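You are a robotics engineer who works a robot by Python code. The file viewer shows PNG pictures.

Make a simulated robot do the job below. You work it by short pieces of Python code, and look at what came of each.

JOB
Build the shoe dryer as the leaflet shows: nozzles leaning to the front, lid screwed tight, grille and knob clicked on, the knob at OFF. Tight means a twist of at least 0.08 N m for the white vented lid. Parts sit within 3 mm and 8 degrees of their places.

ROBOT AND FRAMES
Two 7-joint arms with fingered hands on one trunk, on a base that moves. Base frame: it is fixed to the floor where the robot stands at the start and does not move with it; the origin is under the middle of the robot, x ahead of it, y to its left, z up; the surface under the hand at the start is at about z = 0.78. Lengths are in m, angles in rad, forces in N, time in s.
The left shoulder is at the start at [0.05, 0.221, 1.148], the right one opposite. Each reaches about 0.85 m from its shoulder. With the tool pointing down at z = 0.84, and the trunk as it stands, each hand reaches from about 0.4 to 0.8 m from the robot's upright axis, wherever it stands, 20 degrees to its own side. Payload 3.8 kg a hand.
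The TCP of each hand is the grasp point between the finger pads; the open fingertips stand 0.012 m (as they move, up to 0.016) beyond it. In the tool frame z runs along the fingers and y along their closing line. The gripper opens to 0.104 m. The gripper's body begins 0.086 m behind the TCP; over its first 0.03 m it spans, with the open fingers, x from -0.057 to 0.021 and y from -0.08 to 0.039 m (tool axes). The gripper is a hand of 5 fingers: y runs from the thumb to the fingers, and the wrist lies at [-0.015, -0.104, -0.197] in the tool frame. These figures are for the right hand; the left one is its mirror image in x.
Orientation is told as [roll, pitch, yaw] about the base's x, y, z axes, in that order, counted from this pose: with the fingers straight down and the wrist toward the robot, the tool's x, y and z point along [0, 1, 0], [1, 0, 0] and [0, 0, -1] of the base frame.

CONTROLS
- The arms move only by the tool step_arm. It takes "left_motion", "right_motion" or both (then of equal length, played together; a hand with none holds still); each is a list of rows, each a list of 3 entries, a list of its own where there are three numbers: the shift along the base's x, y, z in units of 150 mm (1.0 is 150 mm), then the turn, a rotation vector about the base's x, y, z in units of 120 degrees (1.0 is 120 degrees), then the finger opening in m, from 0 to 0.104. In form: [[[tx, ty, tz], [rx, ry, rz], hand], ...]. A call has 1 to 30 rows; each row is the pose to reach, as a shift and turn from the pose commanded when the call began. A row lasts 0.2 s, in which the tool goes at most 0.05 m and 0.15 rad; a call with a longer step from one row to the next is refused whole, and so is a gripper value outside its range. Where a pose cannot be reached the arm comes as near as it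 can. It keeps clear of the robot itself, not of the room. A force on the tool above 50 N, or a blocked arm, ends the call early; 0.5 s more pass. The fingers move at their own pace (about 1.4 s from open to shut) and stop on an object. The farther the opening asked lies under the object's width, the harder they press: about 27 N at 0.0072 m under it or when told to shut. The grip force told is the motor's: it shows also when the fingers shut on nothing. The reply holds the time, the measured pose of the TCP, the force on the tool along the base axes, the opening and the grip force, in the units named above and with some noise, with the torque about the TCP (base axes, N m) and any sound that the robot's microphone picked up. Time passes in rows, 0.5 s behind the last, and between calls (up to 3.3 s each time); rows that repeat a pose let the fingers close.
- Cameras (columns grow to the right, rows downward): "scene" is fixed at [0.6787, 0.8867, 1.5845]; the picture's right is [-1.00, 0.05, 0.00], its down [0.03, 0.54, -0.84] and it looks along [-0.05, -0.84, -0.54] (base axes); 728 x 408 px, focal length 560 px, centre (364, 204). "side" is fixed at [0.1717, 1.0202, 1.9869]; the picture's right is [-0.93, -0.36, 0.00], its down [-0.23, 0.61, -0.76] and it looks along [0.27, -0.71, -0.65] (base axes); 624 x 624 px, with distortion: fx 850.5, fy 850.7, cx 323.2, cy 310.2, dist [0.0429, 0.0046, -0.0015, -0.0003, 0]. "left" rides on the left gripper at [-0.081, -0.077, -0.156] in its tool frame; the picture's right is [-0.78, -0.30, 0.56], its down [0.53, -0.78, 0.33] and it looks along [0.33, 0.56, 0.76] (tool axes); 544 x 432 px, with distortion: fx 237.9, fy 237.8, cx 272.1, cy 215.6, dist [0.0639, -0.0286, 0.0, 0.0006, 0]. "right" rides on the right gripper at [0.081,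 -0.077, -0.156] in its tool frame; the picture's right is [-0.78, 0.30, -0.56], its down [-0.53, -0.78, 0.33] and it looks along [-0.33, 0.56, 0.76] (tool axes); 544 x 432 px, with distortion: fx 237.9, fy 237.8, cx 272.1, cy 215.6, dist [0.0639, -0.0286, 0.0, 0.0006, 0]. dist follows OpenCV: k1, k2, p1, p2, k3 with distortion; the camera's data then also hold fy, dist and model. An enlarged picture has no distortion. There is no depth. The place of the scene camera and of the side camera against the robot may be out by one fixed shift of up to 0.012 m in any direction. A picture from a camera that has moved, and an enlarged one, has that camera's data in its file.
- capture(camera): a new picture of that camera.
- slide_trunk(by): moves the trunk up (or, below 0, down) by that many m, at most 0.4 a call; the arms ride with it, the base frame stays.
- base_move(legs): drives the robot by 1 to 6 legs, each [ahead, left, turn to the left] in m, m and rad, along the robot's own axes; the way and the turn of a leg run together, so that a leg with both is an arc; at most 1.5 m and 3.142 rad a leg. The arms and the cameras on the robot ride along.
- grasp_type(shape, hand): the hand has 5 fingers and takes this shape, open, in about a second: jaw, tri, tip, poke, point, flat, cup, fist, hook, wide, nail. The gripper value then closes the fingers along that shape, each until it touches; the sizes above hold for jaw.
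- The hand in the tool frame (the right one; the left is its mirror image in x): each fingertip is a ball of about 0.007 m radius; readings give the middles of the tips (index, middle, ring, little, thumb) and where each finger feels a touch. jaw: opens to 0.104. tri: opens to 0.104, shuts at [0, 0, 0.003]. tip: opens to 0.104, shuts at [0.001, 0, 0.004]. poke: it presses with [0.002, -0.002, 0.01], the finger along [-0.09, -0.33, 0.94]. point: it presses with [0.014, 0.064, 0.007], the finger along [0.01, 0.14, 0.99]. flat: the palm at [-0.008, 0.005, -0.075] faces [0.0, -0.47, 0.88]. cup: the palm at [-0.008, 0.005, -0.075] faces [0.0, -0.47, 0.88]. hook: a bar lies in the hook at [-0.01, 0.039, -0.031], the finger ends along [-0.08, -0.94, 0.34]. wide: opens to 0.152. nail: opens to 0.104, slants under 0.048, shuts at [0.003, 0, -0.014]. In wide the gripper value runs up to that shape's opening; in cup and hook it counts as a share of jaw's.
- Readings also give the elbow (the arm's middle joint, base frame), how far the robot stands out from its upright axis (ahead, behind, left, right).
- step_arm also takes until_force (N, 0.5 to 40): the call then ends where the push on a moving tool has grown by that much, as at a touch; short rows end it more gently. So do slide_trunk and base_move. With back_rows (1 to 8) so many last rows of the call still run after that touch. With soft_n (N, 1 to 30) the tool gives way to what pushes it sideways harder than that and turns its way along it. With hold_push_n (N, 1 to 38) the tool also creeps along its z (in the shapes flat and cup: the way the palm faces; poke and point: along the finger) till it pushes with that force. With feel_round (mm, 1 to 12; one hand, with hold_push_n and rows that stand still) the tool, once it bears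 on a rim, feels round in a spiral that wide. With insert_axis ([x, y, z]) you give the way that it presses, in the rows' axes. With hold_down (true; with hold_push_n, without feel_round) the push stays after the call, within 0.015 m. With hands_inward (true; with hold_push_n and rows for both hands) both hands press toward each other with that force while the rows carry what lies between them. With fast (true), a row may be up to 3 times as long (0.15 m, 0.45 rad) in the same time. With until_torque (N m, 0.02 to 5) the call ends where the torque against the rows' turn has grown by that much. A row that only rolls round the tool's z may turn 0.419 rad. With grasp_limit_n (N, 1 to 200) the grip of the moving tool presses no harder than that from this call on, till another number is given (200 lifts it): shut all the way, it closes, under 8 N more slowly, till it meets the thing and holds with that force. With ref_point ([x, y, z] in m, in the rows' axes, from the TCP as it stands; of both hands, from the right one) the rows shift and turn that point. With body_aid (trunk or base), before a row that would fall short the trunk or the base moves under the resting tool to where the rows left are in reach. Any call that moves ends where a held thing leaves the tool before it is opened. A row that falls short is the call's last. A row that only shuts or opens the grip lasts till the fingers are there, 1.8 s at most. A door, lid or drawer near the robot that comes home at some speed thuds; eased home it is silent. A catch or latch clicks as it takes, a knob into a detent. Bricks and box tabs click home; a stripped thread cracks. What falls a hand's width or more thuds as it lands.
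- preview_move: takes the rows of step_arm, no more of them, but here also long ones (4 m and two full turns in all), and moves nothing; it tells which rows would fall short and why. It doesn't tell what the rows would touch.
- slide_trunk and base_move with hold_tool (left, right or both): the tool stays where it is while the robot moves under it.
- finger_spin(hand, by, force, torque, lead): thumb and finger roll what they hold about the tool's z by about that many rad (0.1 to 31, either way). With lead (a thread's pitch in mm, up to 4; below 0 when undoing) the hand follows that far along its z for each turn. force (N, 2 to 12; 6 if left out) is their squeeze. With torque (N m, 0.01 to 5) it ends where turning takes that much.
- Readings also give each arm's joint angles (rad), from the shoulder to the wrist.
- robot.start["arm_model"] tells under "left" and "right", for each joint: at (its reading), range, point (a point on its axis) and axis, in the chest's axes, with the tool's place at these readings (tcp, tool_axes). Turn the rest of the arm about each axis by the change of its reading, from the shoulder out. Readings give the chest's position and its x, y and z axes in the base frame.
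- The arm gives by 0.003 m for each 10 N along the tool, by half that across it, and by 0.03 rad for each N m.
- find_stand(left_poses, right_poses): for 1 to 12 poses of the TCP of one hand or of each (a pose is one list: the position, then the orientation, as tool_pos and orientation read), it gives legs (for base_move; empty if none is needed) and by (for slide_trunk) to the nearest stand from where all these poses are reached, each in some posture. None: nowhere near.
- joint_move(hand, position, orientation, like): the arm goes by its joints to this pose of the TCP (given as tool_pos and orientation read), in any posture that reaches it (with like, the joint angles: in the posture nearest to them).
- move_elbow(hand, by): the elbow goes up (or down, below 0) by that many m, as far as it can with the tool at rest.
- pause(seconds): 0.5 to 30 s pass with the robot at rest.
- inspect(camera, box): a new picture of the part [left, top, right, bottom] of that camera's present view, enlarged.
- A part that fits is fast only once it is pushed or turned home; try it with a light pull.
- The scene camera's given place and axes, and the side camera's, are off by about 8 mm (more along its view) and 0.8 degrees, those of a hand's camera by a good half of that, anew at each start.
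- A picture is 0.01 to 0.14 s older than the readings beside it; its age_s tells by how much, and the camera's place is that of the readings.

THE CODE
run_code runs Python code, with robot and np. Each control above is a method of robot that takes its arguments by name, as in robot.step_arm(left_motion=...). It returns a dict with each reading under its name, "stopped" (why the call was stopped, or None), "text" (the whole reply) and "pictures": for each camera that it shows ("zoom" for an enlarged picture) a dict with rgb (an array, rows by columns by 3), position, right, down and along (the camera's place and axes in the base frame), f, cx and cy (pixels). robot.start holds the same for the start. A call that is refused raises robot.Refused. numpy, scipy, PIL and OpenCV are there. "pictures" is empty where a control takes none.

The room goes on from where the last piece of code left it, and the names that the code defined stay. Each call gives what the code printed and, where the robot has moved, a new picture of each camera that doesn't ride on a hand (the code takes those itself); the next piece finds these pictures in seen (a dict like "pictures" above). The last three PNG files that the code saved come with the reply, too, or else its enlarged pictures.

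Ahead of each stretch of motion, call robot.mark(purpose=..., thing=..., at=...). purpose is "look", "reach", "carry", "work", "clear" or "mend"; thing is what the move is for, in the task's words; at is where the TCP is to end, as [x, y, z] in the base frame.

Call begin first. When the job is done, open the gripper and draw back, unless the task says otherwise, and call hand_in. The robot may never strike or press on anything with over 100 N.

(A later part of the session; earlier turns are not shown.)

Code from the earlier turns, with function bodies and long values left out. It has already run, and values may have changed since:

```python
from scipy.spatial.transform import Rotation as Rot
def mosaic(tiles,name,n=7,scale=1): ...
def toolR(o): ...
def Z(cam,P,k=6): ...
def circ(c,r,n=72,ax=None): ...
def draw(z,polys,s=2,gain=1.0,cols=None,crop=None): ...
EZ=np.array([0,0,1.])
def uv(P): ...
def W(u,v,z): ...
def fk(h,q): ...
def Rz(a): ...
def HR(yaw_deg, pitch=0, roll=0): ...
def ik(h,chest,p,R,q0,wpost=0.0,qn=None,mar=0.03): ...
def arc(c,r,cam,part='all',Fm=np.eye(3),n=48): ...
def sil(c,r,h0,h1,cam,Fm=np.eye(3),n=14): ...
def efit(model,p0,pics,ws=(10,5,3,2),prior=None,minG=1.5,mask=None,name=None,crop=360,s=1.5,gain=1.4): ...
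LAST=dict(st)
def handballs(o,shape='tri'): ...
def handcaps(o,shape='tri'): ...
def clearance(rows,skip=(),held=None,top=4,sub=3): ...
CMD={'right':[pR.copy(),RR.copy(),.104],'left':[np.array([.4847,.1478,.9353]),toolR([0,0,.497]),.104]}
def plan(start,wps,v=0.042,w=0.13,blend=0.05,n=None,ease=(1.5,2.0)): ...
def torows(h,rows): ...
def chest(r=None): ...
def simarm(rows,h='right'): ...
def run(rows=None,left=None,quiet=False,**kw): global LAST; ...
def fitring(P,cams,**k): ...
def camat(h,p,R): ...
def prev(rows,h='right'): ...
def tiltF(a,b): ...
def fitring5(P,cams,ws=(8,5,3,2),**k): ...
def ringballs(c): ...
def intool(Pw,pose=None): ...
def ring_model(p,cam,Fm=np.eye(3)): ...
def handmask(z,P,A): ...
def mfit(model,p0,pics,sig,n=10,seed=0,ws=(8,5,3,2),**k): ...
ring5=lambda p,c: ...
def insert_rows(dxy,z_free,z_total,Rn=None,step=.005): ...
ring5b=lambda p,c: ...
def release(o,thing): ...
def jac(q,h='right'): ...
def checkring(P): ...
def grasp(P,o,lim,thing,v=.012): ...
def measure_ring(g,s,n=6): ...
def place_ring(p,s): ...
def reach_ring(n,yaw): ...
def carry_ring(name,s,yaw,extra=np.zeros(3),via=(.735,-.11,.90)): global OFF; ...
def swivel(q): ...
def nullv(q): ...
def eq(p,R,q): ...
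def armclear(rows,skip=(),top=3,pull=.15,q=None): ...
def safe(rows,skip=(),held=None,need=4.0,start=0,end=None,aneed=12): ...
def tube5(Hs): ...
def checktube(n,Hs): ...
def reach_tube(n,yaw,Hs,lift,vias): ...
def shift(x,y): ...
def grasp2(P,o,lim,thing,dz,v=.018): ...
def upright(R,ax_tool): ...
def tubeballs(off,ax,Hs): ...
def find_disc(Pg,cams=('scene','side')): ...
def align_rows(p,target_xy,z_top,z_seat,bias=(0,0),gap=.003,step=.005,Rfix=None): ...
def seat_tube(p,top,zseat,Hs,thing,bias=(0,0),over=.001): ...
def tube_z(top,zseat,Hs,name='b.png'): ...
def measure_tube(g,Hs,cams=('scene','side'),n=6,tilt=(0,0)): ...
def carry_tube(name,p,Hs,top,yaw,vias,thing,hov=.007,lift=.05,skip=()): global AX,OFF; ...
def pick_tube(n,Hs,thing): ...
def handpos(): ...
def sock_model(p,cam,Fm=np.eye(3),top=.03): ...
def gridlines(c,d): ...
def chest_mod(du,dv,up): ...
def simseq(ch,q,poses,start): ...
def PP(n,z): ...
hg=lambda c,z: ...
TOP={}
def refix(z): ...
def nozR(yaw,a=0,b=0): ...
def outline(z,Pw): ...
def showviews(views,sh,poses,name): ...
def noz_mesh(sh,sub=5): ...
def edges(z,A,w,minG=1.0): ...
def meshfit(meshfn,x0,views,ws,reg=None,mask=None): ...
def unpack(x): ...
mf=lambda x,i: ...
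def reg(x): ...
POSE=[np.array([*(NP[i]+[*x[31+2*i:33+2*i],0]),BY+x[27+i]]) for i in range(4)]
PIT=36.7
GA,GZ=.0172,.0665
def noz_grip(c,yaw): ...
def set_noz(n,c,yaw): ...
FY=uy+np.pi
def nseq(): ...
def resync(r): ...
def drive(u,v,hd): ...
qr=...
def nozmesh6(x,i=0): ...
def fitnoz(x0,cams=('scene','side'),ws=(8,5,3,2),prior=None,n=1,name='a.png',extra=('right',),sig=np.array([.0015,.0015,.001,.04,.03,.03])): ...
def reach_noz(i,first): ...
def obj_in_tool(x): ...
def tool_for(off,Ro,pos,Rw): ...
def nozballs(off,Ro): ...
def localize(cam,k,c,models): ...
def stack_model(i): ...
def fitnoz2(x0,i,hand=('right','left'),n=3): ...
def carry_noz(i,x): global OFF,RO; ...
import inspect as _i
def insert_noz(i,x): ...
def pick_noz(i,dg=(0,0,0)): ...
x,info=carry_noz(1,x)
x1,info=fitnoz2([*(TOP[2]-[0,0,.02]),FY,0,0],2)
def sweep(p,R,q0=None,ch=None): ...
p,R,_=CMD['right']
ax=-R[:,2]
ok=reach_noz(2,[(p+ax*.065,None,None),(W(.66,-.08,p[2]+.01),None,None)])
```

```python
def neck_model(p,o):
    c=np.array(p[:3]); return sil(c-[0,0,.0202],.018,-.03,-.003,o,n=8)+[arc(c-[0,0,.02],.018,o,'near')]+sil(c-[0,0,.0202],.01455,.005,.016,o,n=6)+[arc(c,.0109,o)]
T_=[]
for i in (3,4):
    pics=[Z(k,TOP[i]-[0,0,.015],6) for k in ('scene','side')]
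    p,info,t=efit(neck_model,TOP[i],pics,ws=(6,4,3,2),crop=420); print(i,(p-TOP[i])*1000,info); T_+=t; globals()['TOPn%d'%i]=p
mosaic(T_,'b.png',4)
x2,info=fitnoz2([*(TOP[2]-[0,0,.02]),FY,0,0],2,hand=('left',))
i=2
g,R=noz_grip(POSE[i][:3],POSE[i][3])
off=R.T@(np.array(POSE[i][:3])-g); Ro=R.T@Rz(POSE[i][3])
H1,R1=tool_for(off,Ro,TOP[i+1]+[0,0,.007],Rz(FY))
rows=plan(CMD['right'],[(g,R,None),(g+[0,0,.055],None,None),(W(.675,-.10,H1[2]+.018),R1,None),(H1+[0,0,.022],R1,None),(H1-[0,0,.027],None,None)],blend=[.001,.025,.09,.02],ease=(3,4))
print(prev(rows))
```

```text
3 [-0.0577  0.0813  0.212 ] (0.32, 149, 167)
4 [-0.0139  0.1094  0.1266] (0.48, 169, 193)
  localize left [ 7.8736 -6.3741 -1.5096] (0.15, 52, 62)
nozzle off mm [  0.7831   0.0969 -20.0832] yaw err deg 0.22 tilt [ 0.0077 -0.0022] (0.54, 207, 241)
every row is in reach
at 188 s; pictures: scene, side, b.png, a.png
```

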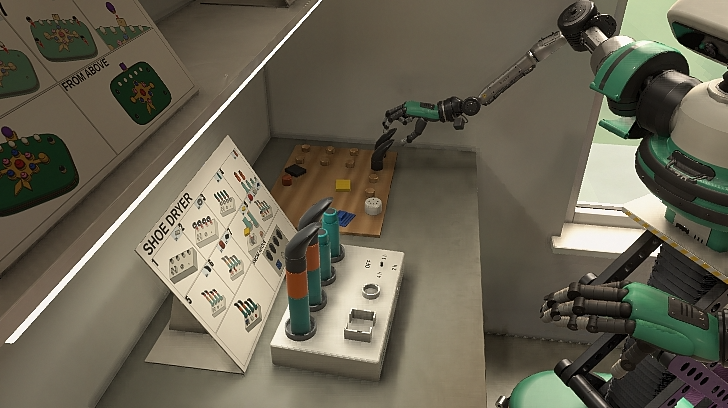

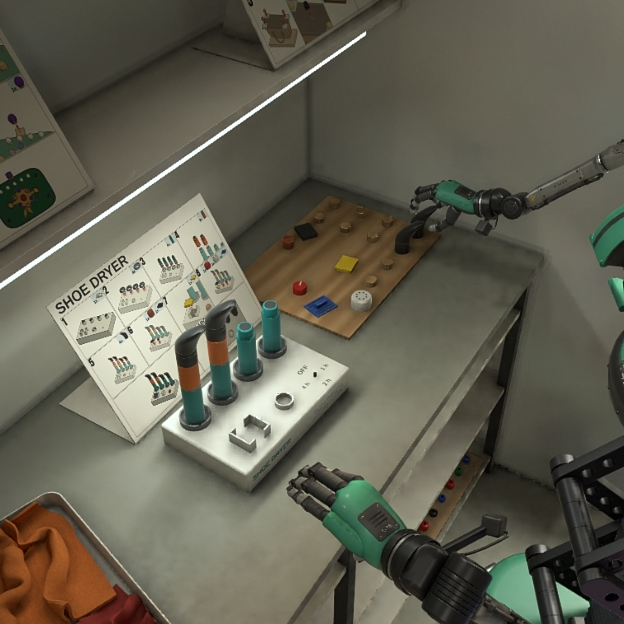

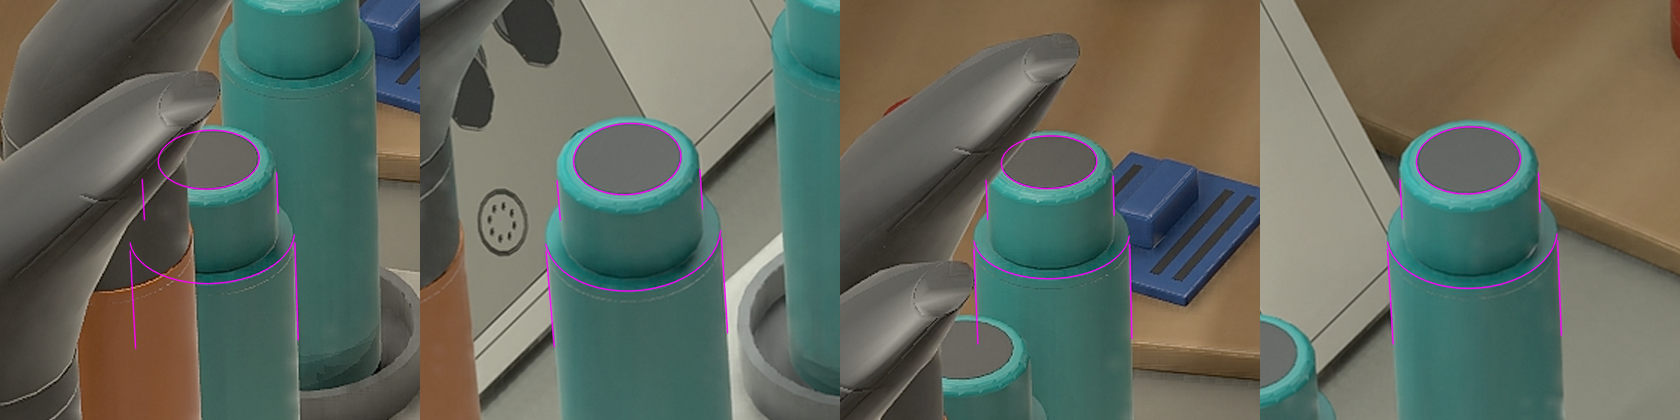

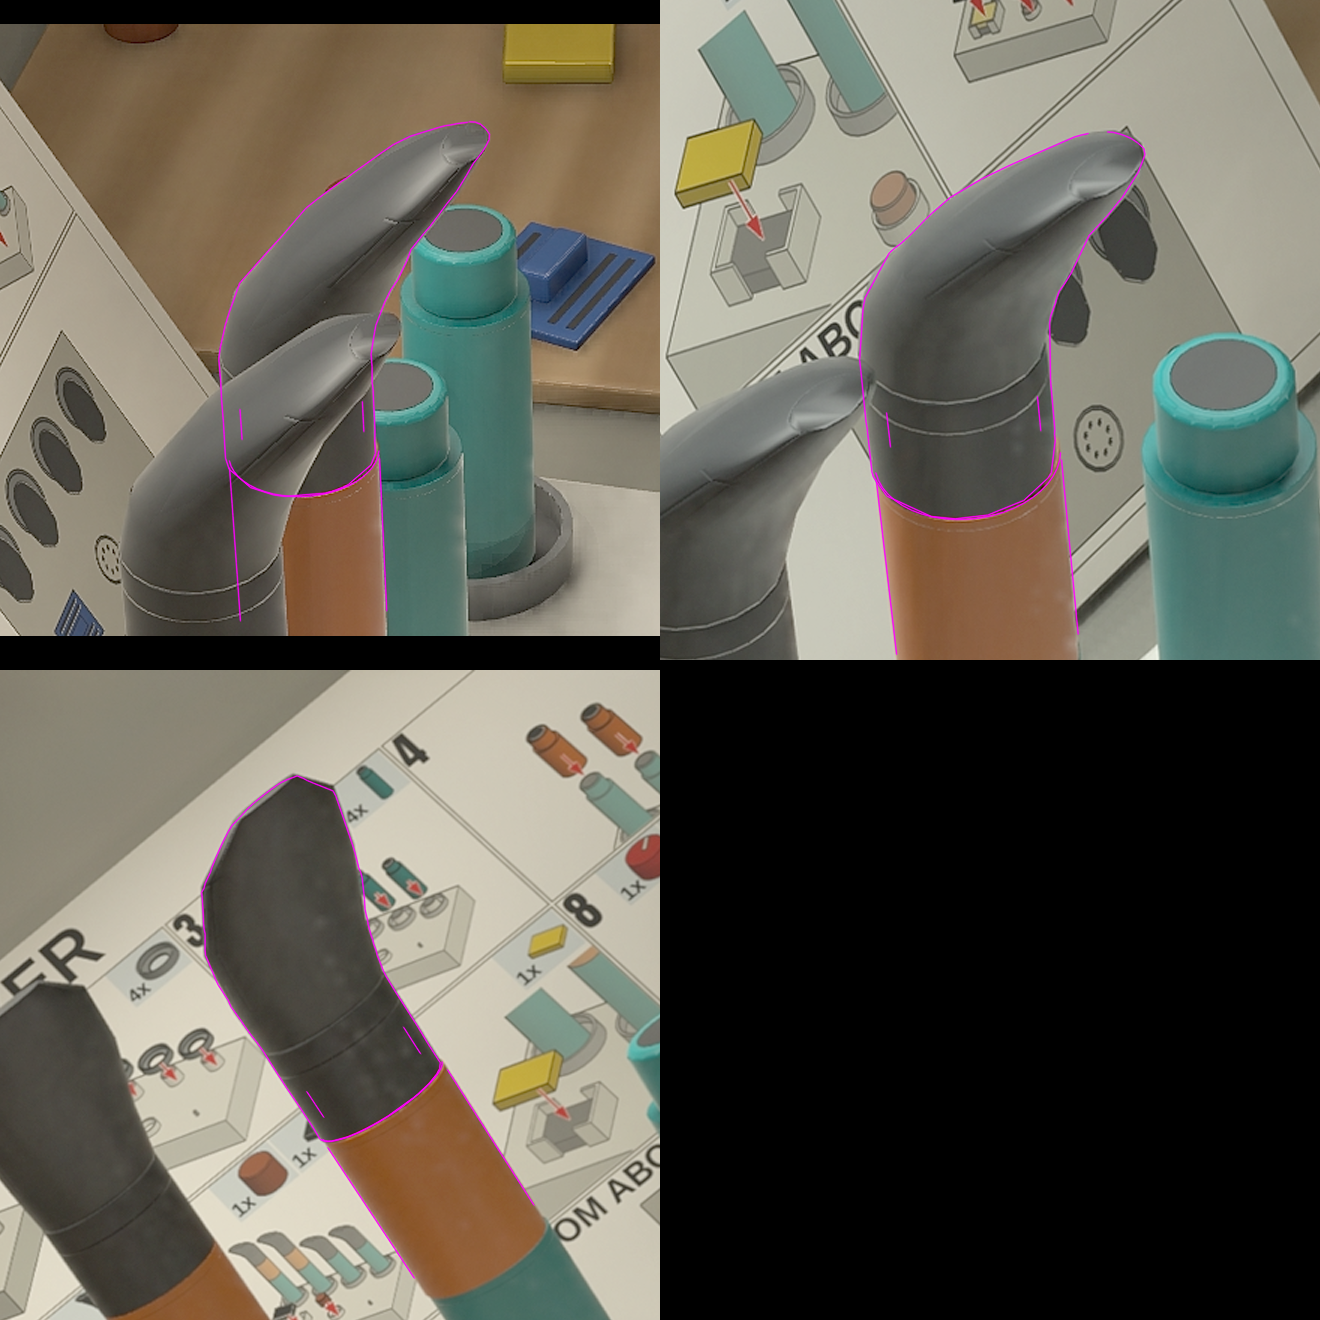

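```python
x,ok=pick_noz(2); print(ok)
if ok: x,info=carry_noz(2,x)
```

```text
t 190.6 stop None | pos [0.5536, -0.5604, 0.8598] uv [ 0.6557 -0.4365  0.8598] ori [0.004, -0.639, -0.196] F [0.0, 0.7, 0.0] T [0.03, -0.04, -0.01] open 0.018 grip 15.1 elbow uv [ 0.2208 -0.4658  1.186 ] q [1.204, 1.878, -1.904, 1.6, -1.058, -0.534, 2.899]
   > right_touch: [[0.008, 0.0103, 0.0049], [-0.0076, 0.0099, 0.0036], -, -, [-0.0005, -0.0141, 0.0039]]
   > right joints allow a turn about the tool's z of: [2.269, -0.175]
   meas-cmd mm [-0.5 -2.3  1. ] rot [0.003 0.001 0.008]
   tips [[0.0088, 0.0142, 0.0036], [-0.0089, 0.014, 0.0028], [-0.0254, -0.0067, -0.0583], [-0.0358, -0.0084, -0.0638], [0.0001, -0.0181, 0.0016]]
held [ 1.814  -0.8435 -0.1159] 2.630023977773783 [-0.0187 -0.0022] (0.37, 148, 165)
True
every row is in reach
n 19 hand [('T3', 7.6, 16), ('T4', 27.9, 12), ('N2', 34.3, 15), ('O2', 39.4, 15)] 
  arm0 ([('wall', 67, 2), ('table', 152, 0), ('N2', 166, 18)], 'ikerr 0.0000 dmax 0.490', array([ 1.44,  0.65, -1.35,  1.52,  0.09, -1.51,  1.52]), array([ 0.407, -0.194,  1.111]), 79) 
  armP ([('wall', 70, 2), ('table', 152, 0), ('N2', 166, 18)], 'ikerr 0.0000 dmax 0.490', array([ 1.33,  0.62, -1.2 ,  1.52, -0.  , -1.52,  1.43]), array([ 0.401, -0.19 ,  1.087]), 72)
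t 194.7 stop None | pos [0.7002, -0.0196, 1.0261] uv [0.6896 0.1228 1.0261] ori [0.025, -0.634, -0.298] F [-0.8, 0.7, 0.0] T [0.01, 0.01, -0.02] open 0.0165 grip 15.4 elbow uv [ 0.3954 -0.1907  1.0723] q [1.262, 0.609, -1.101, 1.529, -0.054, -1.503, 1.375]
   > right_touch: [[0.0086, 0.0102, 0.005], [-0.0071, 0.0095, 0.0037], -, -, [0.0008, -0.0126, 0.0037]]
   > right joints allow a turn about the tool's z of: [1.571, -2.793]
   meas-cmd mm [ 0.6 -2.   0.1] rot [ 0.002 -0.     0.009]
  localize right [-0.2089 -0.8943 -4.6139] (0.27, 52, 62)
  localize left [ 2.5737 -3.5718  0.152 ] (0.41, 48, 60)
nozzle off mm [ 0.7953 -0.0158  7.5933] yaw err deg -1.46 tilt [ 0.0068 -0.0005] (0.41, 214, 249)
at 195 s; pictures: scene, side, a.png
```

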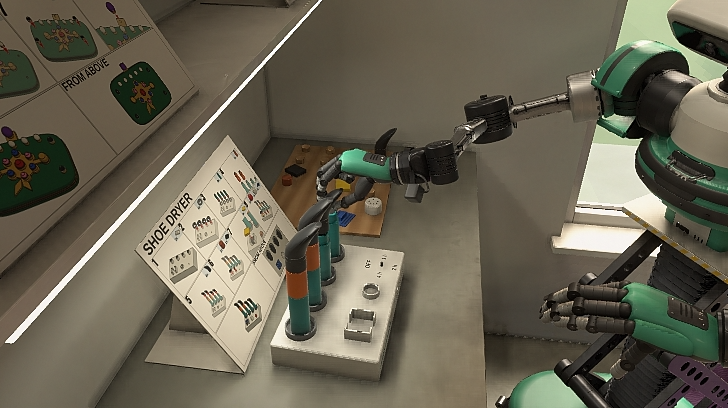

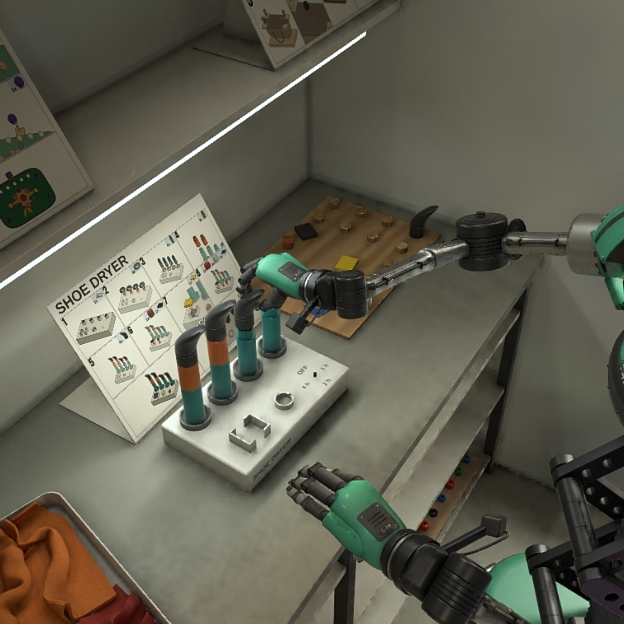

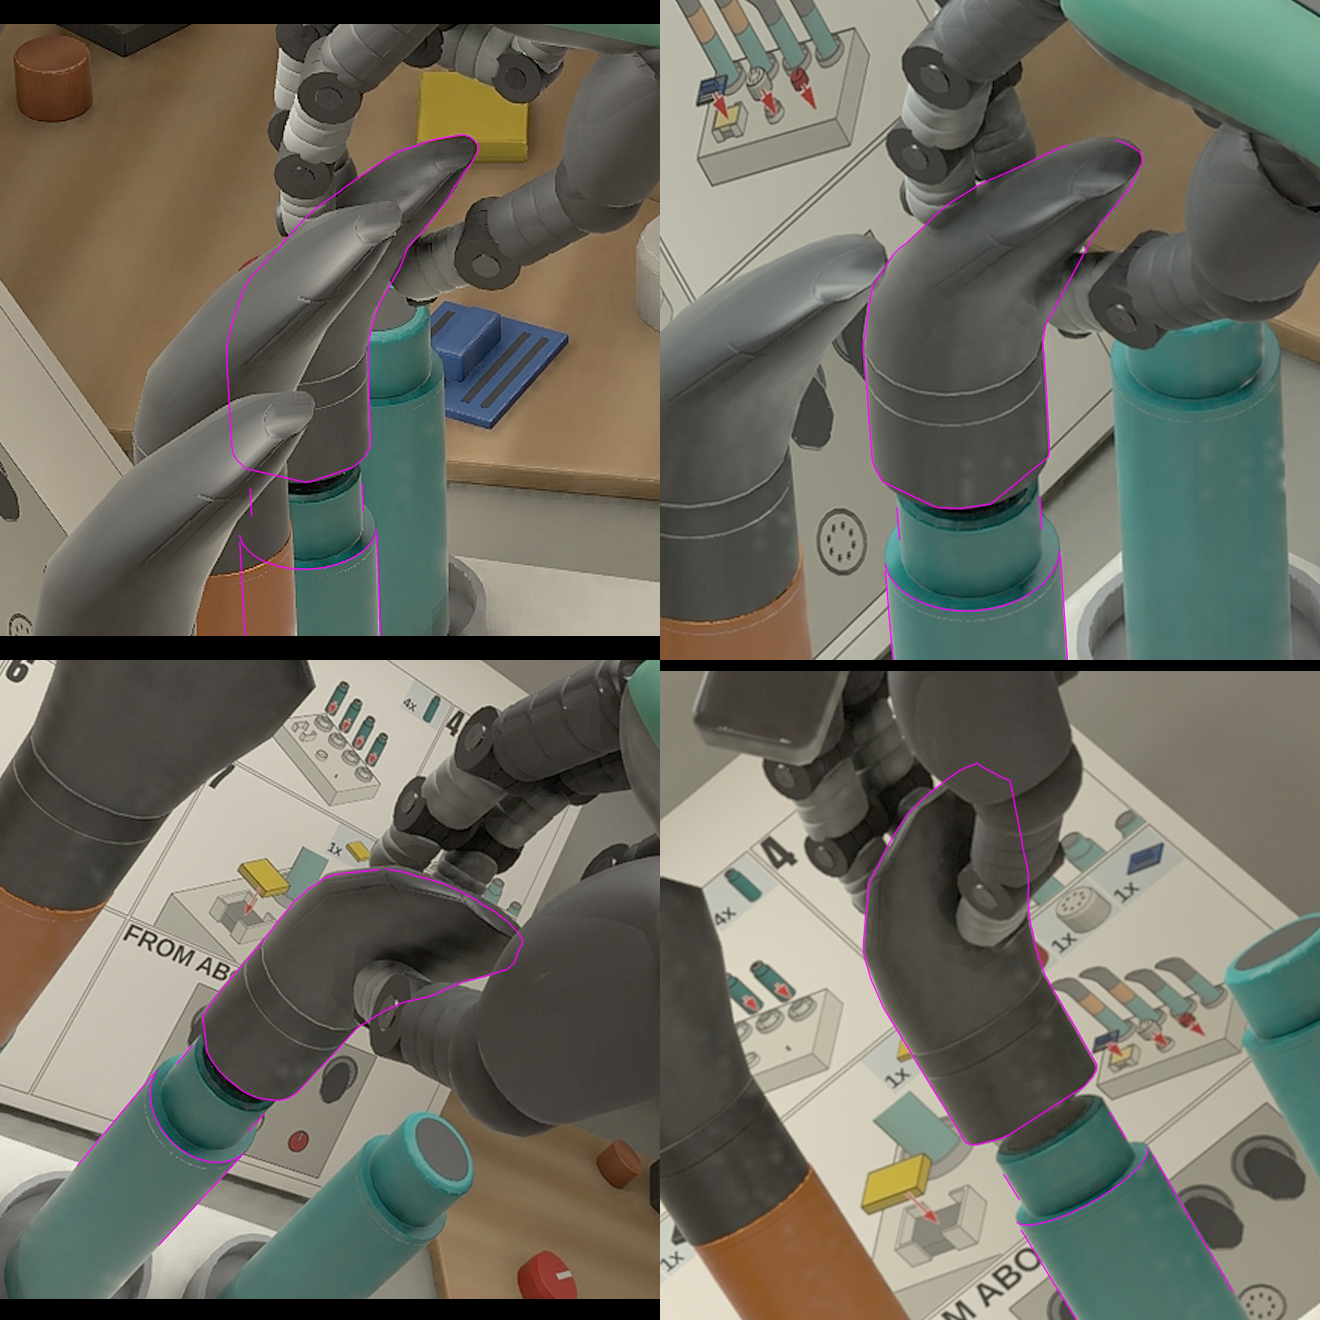

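```python
r=insert_noz(2,x)
x1,info=fitnoz2([*(TOP[3]-[0,0,.02]),FY,0,0],3)
```

```text
t 196.8 stop None | pos [0.6996, -0.018, 0.9992] uv [0.6887 0.1242 0.9992] ori [0.017, -0.641, -0.274] F [-0.7, -0.1, 3.6] T [-0.03, -0.07, -0.02] open 0.0165 grip 14.7 elbow uv [ 0.3904 -0.1976  1.0597] q [1.211, 0.616, -1.115, 1.527, -0.093, -1.463, 1.41]
   > right_touch: [[0.0088, 0.0096, 0.0054], [-0.0068, 0.009, 0.0055], -, -, [-0.0003, -0.0128, 0.0034]]
   > right joints allow a turn about the tool's z of: [1.571, -2.793]
   meas-cmd mm [ 0.9 -0.3  2.9] rot [ 0.001 -0.005  0.002]
  localize right [ 0.1798 -1.1618 -3.2528] (0.21, 48, 59)
  localize left [ 0.0651 -1.6234  0.7449] (0.3, 46, 60)
nozzle off mm [ -0.8304   0.4446 -19.5529] yaw err deg -1.33 tilt [ 0.0011 -0.0047] (0.43, 204, 248)
at 197 s; pictures: scene, side, a.png
```

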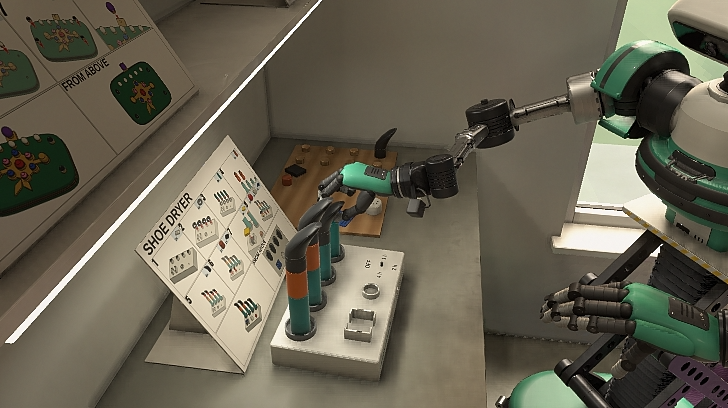

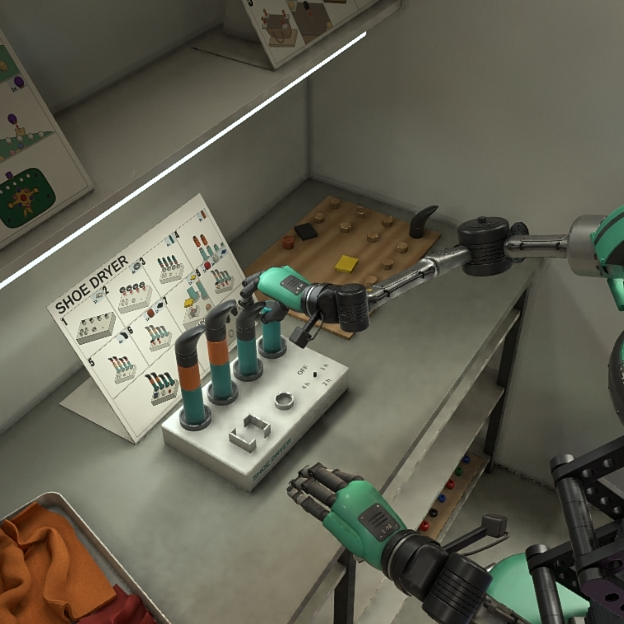

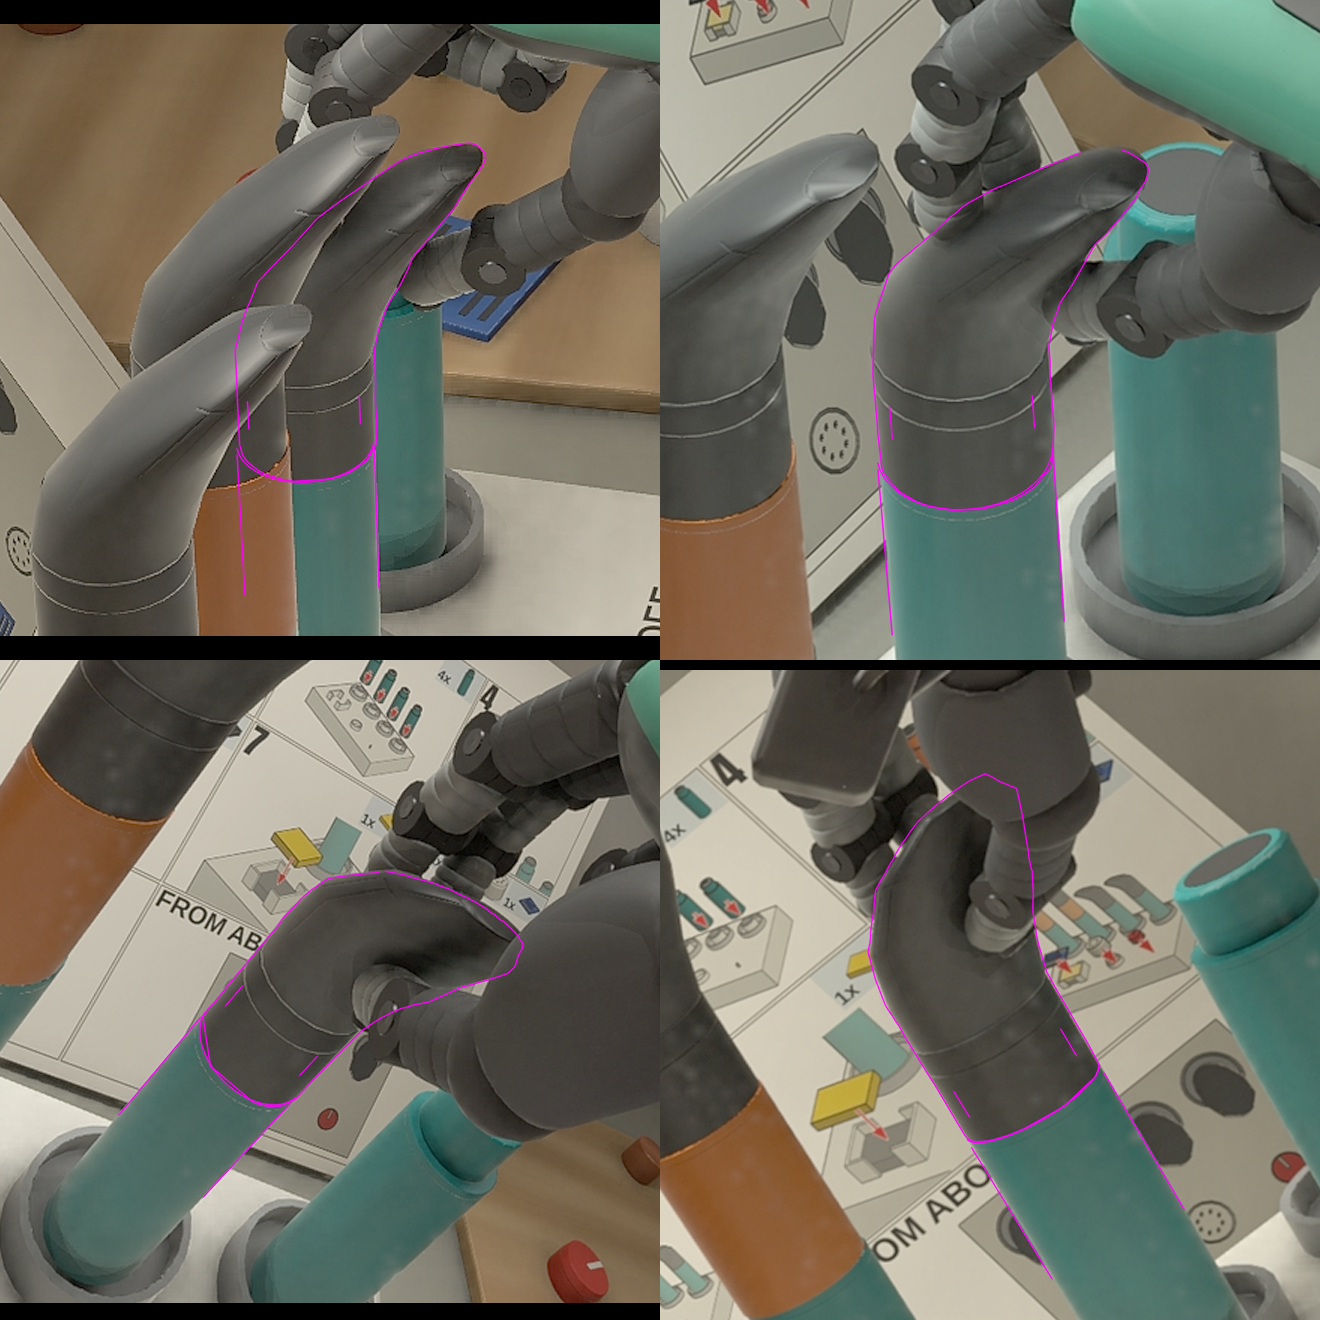

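```python
set_noz('N3',[*x1[:3]],x1[3])
p,R0,_=CMD['right']; ax0=-R0[:,2]
i=3
g,R=noz_grip(POSE[i][:3],POSE[i][3]); ax=-R[:,2]
off=R.T@(np.array(POSE[i][:3])-g); Ro=R.T@Rz(POSE[i][3])
H1,R1=tool_for(off,Ro,TOP[i+1]+[0,0,.007],Rz(FY))
rows=plan([p,R0,.044],[(p+ax0*.065,None,None),(W(.655,-.12,p[2]+.02),None,None),(g+ax*.09+[0,0,.02],R,.044),(g+ax*.05,None,None)],blend=[.03,.08,.03],ease=(1.5,3))
rows2=plan(rows[-1],[(g,R,None)],v=.018,ease=(1,2))
rows3=plan(rows2[-1],[(g+[0,0,.055],None,None),(W(.675,-.10,H1[2]+.018),R1,None),(H1+[0,0,.022],R1,None),(H1-[0,0,.027],None,None)],n=5)
print(len(rows),len(rows2),len(rows3)); print(robot.preview_move(right_motion=torows('right',(rows+rows2+rows3)[:30]))['text'])
print(safe(rows+rows2,start=2))
```

```text
20 5 5
right hand would fall short: row 28 (row 28: the arm would meet the robot's body; short by 0.105 m and 0.0 rad; another posture of the arm reaches the last pose; with body_aid the robot looks for a place from which the rows are in reach)
right fingertips at the last pose, as now bent (base frame): [[0.693, -0.09, 1.01], [0.685, -0.105, 1.008], [0.614, -0.09, 1.009], [0.604, -0.098, 1.007], [0.682, -0.089, 0.98]]
n 25 hand [('table', -7.9, 22), ('n4', -3.4, 22), ('board', 31.4, 22), ('N3', 35.2, 0)] 
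  arm0 ([('table', 47, 24), ('wall', 66, 16), ('board', 168, 24)], 'ikerr 0.0378 dmax 0.509', array([ 1.58,  1.63, -2.57,  1.42, -0.77, -1.37,  3.  ]), array([ 0.27 , -0.443,  1.143]), 146) 
  armP ([('table', 47, 24), ('wall', 66, 16), ('board', 168, 24)], 'ikerr 0.0378 dmax 0.509', array([ 1.58,  1.63, -2.57,  1.42, -0.77, -1.37,  3.  ]), array([ 0.27 , -0.443,  1.143]), 146)
False
at 197 s; pictures: scene, side
```

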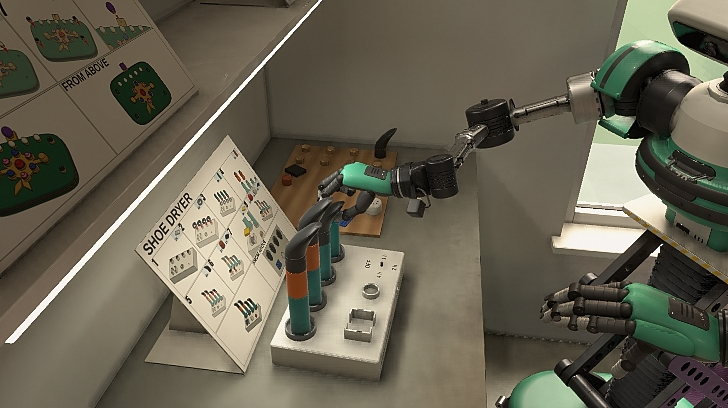

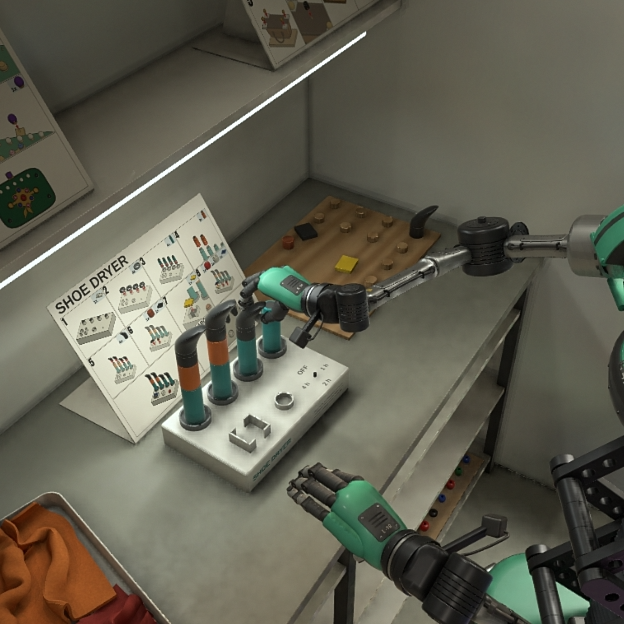

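```python
print(POSE, g, uv(g), R, PIT, GA, GZ)
for rr in rows2: print(uv(rr[0]), Rot.from_matrix(rr[1]@R.T).as_rotvec(), rr[2])
for rr in rows[-3:]: print(uv(rr[0]), Rot.from_matrix(rr[1]@R.T).as_rotvec(), rr[2])
```

```text
[array([ 0.6015, -0.4148,  0.7895,  2.9472]), array([ 0.5872, -0.4883,  0.7895,  2.9489]), array([ 0.573 , -0.562 ,  0.7895,  2.9398]), array([ 0.5585, -0.635 ,  0.7895,  2.9409])] [ 0.5385 -0.6304  0.8571] [ 0.6551 -0.5081  0.8571] [[ 0.3924  0.2171  0.8938]
 [ 0.9047 -0.2666 -0.3324]
 [ 0.1661  0.939  -0.301 ]] 36.7 0.0172 0.0665
[ 0.6147 -0.5019  0.87  ] [-0. -0. -0.] 0.044
[ 0.6282 -0.5039  0.8657] [-0. -0. -0.] 0.044
[ 0.6416 -0.506   0.8614] [-0. -0.  0.] 0.044
[ 0.6517 -0.5076  0.8582] [-0.  0. -0.] 0.044
[ 0.6551 -0.5081  0.8571] [-0.  0. -0.] 0.044
[ 0.587  -0.4975  0.8901] [0.     0.0003 0.0001] 0.044
[ 0.6027 -0.5     0.8766] [-0. -0. -0.] 0.044
[ 0.608  -0.5009  0.8721] [-0. -0. -0.] 0.044
at 197 s; pictures: none, as the robot has not moved
```

```python
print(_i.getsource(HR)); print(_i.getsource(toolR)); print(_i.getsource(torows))
R0=np.array([[0,1,0],[1,0,0],[0,0,-1.]])
print(toolR(LAST['right_orientation'])-CMD['right'][1])
import types
used=set()
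for k,f in list(globals().items()):
    if isinstance(f,types.FunctionType) and f.__globals__ is globals():
        def names(c):
            s=set(c.co_names)
            for cc in c.co_consts:
                if isinstance(cc,types.CodeType): s|=names(cc)
            return s
        used|=names(f.__code__)
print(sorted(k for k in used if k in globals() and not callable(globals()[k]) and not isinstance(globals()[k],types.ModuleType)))
def t_():
    p,Rc,_=CMD['right']; ax0=-Rc[:,2]; i=3
    g,R=noz_grip(POSE[i][:3],POSE[i][3]); ax=-R[:,2]
    off=R.T@(np.array(POSE[i][:3])-g); Ro=R.T@Rz(POSE[i][3])
    H1,R1=tool_for(off,Ro,TOP[i+1]+[0,0,.007],Rz(FY))
    rows=plan([p,Rc,.044],[(p+ax0*.065,None,None),(W(.655,-.12,p[2]+.02),None,None),(g+ax*.09+[0,0,.02],R,.044),(g+ax*.05,None,None)],blend=[.03,.08,.03],ease=(1.5,3))
    rows2=plan(rows[-1],[(g,R,None)],n=1)
    rows3=plan(rows2[-1],[(g+[0,0,.055],None,None),(W(.675,-.10,H1[2]+.018),R1,None),(H1+[0,0,.022],R1,None),(H1-[0,0,.027],None,None)],n=8)
    print(len(rows),len(rows2),len(rows3)); print(robot.preview_move(right_motion=torows('right',(rows+rows2+rows3)[:30]))['text'])
    print(safe(rows+rows2,start=2))
t_()
```

```text
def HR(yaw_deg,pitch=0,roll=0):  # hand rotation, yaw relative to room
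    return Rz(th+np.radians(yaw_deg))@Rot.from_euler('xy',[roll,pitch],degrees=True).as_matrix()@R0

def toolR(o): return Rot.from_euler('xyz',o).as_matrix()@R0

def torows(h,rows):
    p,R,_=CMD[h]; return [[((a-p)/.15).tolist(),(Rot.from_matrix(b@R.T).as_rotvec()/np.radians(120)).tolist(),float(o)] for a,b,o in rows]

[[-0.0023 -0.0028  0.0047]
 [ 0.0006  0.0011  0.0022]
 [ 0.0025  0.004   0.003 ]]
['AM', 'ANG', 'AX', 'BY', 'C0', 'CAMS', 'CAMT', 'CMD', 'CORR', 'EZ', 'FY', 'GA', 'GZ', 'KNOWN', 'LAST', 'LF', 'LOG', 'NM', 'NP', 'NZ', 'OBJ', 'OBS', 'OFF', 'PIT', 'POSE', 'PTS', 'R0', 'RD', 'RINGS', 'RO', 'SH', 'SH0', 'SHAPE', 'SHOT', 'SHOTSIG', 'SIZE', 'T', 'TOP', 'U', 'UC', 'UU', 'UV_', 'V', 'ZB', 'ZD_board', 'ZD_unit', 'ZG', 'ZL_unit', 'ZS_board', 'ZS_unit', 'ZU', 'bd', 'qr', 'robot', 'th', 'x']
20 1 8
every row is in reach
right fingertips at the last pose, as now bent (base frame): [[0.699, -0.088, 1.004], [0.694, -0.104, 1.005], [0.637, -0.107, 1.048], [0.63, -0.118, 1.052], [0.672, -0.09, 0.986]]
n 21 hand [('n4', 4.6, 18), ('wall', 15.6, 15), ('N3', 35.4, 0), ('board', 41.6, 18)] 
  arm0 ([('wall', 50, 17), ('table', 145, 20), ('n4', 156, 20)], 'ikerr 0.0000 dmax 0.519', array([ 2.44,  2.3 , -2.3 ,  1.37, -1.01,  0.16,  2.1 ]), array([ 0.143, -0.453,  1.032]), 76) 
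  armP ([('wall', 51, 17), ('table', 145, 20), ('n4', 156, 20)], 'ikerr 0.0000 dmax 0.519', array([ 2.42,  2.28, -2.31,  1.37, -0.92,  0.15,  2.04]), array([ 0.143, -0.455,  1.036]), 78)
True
at 197 s; pictures: scene, side
```

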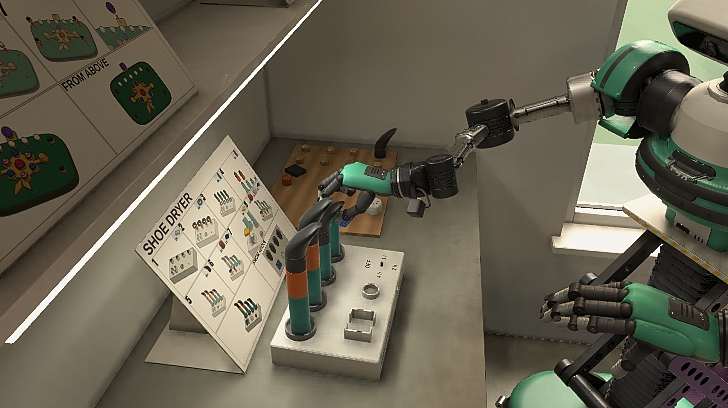

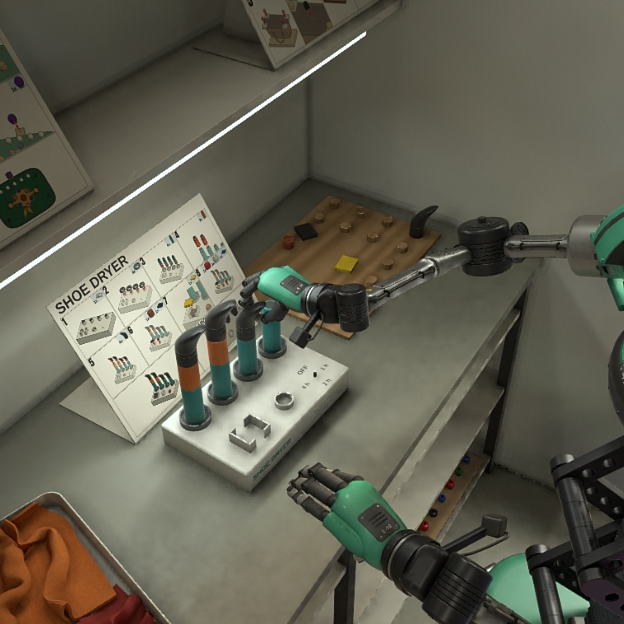

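```python
def t_():
    g,R=noz_grip(POSE[3][:3],POSE[3][3]); ax=-R[:,2]
    for a,b,r_ in handcaps(.044,'tri'):
        print(np.round(a,3),np.round(b,3),r_, round(1000*min((uv(g+R@a)[1]+.602-r_),(uv(g+R@b)[1]+.602-r_))))
    pts=fk('right',np.array(LAST['right_joint angles']))[2]@chest()[1].T+chest()[0]
    zs=[Z(k,pts[5],4) for k in ('scene','side')]
    p,Rc,o=CMD['right']; B=handballs(o,'tri'); Pw=p+B[:,:3]@Rc.T
    T_=[]
    for z in zs:
        polys=[]
        for c,r_ in zip(Pw,B[:,3]):
            if r_>.025:
                d=c-z['position'];d/=np.linalg.norm(d);e1=np.cross(d,EZ);e1/=np.linalg.norm(e1);e2=np.cross(d,e1)
                polys.append(circ(c,r_,ax=np.stack([e1,e2,d],1)))
        T_.append(draw(z,polys,s=1.3,gain=1.5,crop=(pts[5],800)))
    mosaic(T_,'a.png',2)
t_()
```

```text
[ 0.011  0.031 -0.08 ] [ 0.01   0.04  -0.035] 0.009 94
[ 0.01   0.04  -0.035] [ 0.009  0.035 -0.012] 0.009 93
[ 0.009  0.035 -0.012] [0.008 0.029 0.004] 0.0075 94
[-0.011  0.036 -0.081] [-0.01   0.052 -0.039] 0.009 73
[-0.01   0.052 -0.039] [-0.009  0.04  -0.013] 0.009 74
[-0.009  0.04  -0.013] [-0.009  0.029  0.004] 0.0075 77
[-0.031  0.032 -0.082] [-0.029  0.028 -0.034] 0.009 53
[-0.029  0.028 -0.034] [-0.026  0.002 -0.032] 0.009 55
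[-0.026  0.002 -0.032] [-0.025 -0.007 -0.052] 0.008 59
[-0.048  0.024 -0.084] [-0.044  0.02  -0.04 ] 0.009 36
[-0.044  0.02  -0.04 ] [-0.04  -0.002 -0.038] 0.009 40
[-0.04  -0.002 -0.038] [-0.037 -0.009 -0.056] 0.008 45
[ 0.002 -0.031 -0.088] [ 0.    -0.034 -0.056] 0.0145 79
[ 0.002 -0.031 -0.088] [ 0.    -0.035 -0.045] 0.011 82
[ 0.    -0.035 -0.045] [ 0.    -0.032 -0.014] 0.01 83
[ 0.    -0.032 -0.014] [ 0.    -0.029  0.003] 0.008 85
[ 0.009  0.02  -0.09 ] [ 0.001 -0.04  -0.122] 0.014 80
[-0.008  0.02  -0.09 ] [-0.011 -0.04  -0.122] 0.014 68
[-0.025  0.02  -0.09 ] [-0.022 -0.04  -0.122] 0.014 54
[-0.042  0.02  -0.09 ] [-0.034 -0.04  -0.122] 0.014 37
[-0.015 -0.068 -0.15 ] [-0.015 -0.08  -0.165] 0.04 38
[-0.04  -0.104 -0.197] [ 0.01  -0.104 -0.197] 0.04 13
[ 0.082 -0.078 -0.157] [ 0.03  -0.08  -0.165] 0.024 99
at 197 s; pictures: a.png
```

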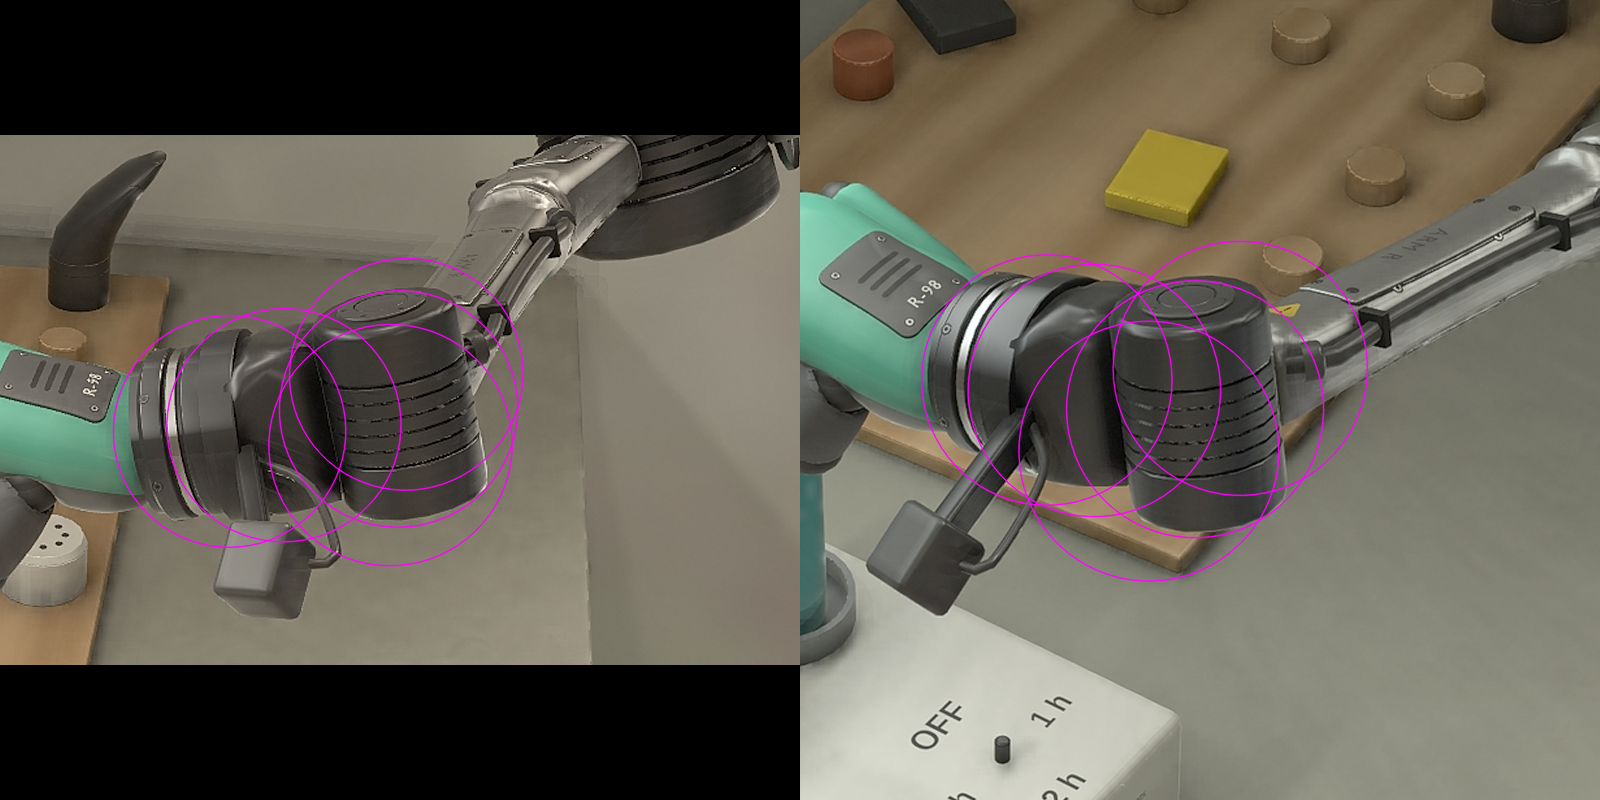

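```python
r=release(.044,'nozzle')
p,R,_=CMD['right']; ax=-R[:,2]
ok=reach_noz(3,[(p+ax*.065,None,None),(W(.655,-.12,p[2]+.02),None,None)])
print(ok)
```

```text
t 199.3 stop None | pos [0.6997, -0.0176, 0.9991] uv [0.6887 0.1247 0.9991] ori [0.016, -0.641, -0.274] F [0.4, 0.4, 0.7] T [-0.01, 0.03, 0.01] open 0.0447 grip 0.1 elbow uv [ 0.3911 -0.1922  1.0609] q [1.211, 0.614, -1.115, 1.529, -0.093, -1.464, 1.41]
   > left_mean force: [0.07, 0.0, 0.14]
   > right_mean force: [0.21, -0.06, 0.63]
   > right joints allow a turn about the tool's z of: [1.571, -2.793]
   meas-cmd mm [1.  0.1 2.8] rot [ 0.    -0.005  0.002]
every row is in reach
n 20 hand [('n4', 14.4, 17), ('wall', 15.6, 15), ('N3', 35.4, 0), ('N2', 82.3, 0)] 
  arm0 ([('wall', 51, 17), ('N3', 169, 0), ('N2', 173, 0)], 'ikerr 0.0000 dmax 0.484', array([ 2.13,  2.31, -2.14,  1.56, -0.97,  0.09,  2.22]), array([ 0.11 , -0.473,  1.077]), 86) 
  armP ([('wall', 51, 17), ('N3', 169, 0), ('N2', 173, 0)], 'ikerr 0.0000 dmax 0.484', array([ 2.13,  2.31, -2.14,  1.56, -0.95,  0.09,  2.21]), array([ 0.11 , -0.473,  1.077]), 86)
t 204.1 stop None | pos [0.5106, -0.6248, 0.8965] uv [ 0.6267 -0.5083  0.8965] ori [0.002, -0.638, -0.2] F [-0.2, -1.3, 0.5] T [0.02, -0.02, 0.01] open 0.0447 grip 0.1 elbow uv [ 0.1084 -0.4652  1.0611] q [2.203, 2.339, -2.136, 1.552, -1.225, 0.143, 2.426]
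   > right joints allow a turn about the tool's z of: [0.0, -5.061]
   meas-cmd mm [ 0.3  0.4 -2.4] rot [0.002 0.002 0.002]
nozzle off [ 0.1592 -0.6433 -0.0783] -0.5796393425097985 (0.25, 181, 189)
hand cam-cmd [ 0.4155  0.4525 -2.6838]
True
at 204 s; pictures: scene, side, a.png
```

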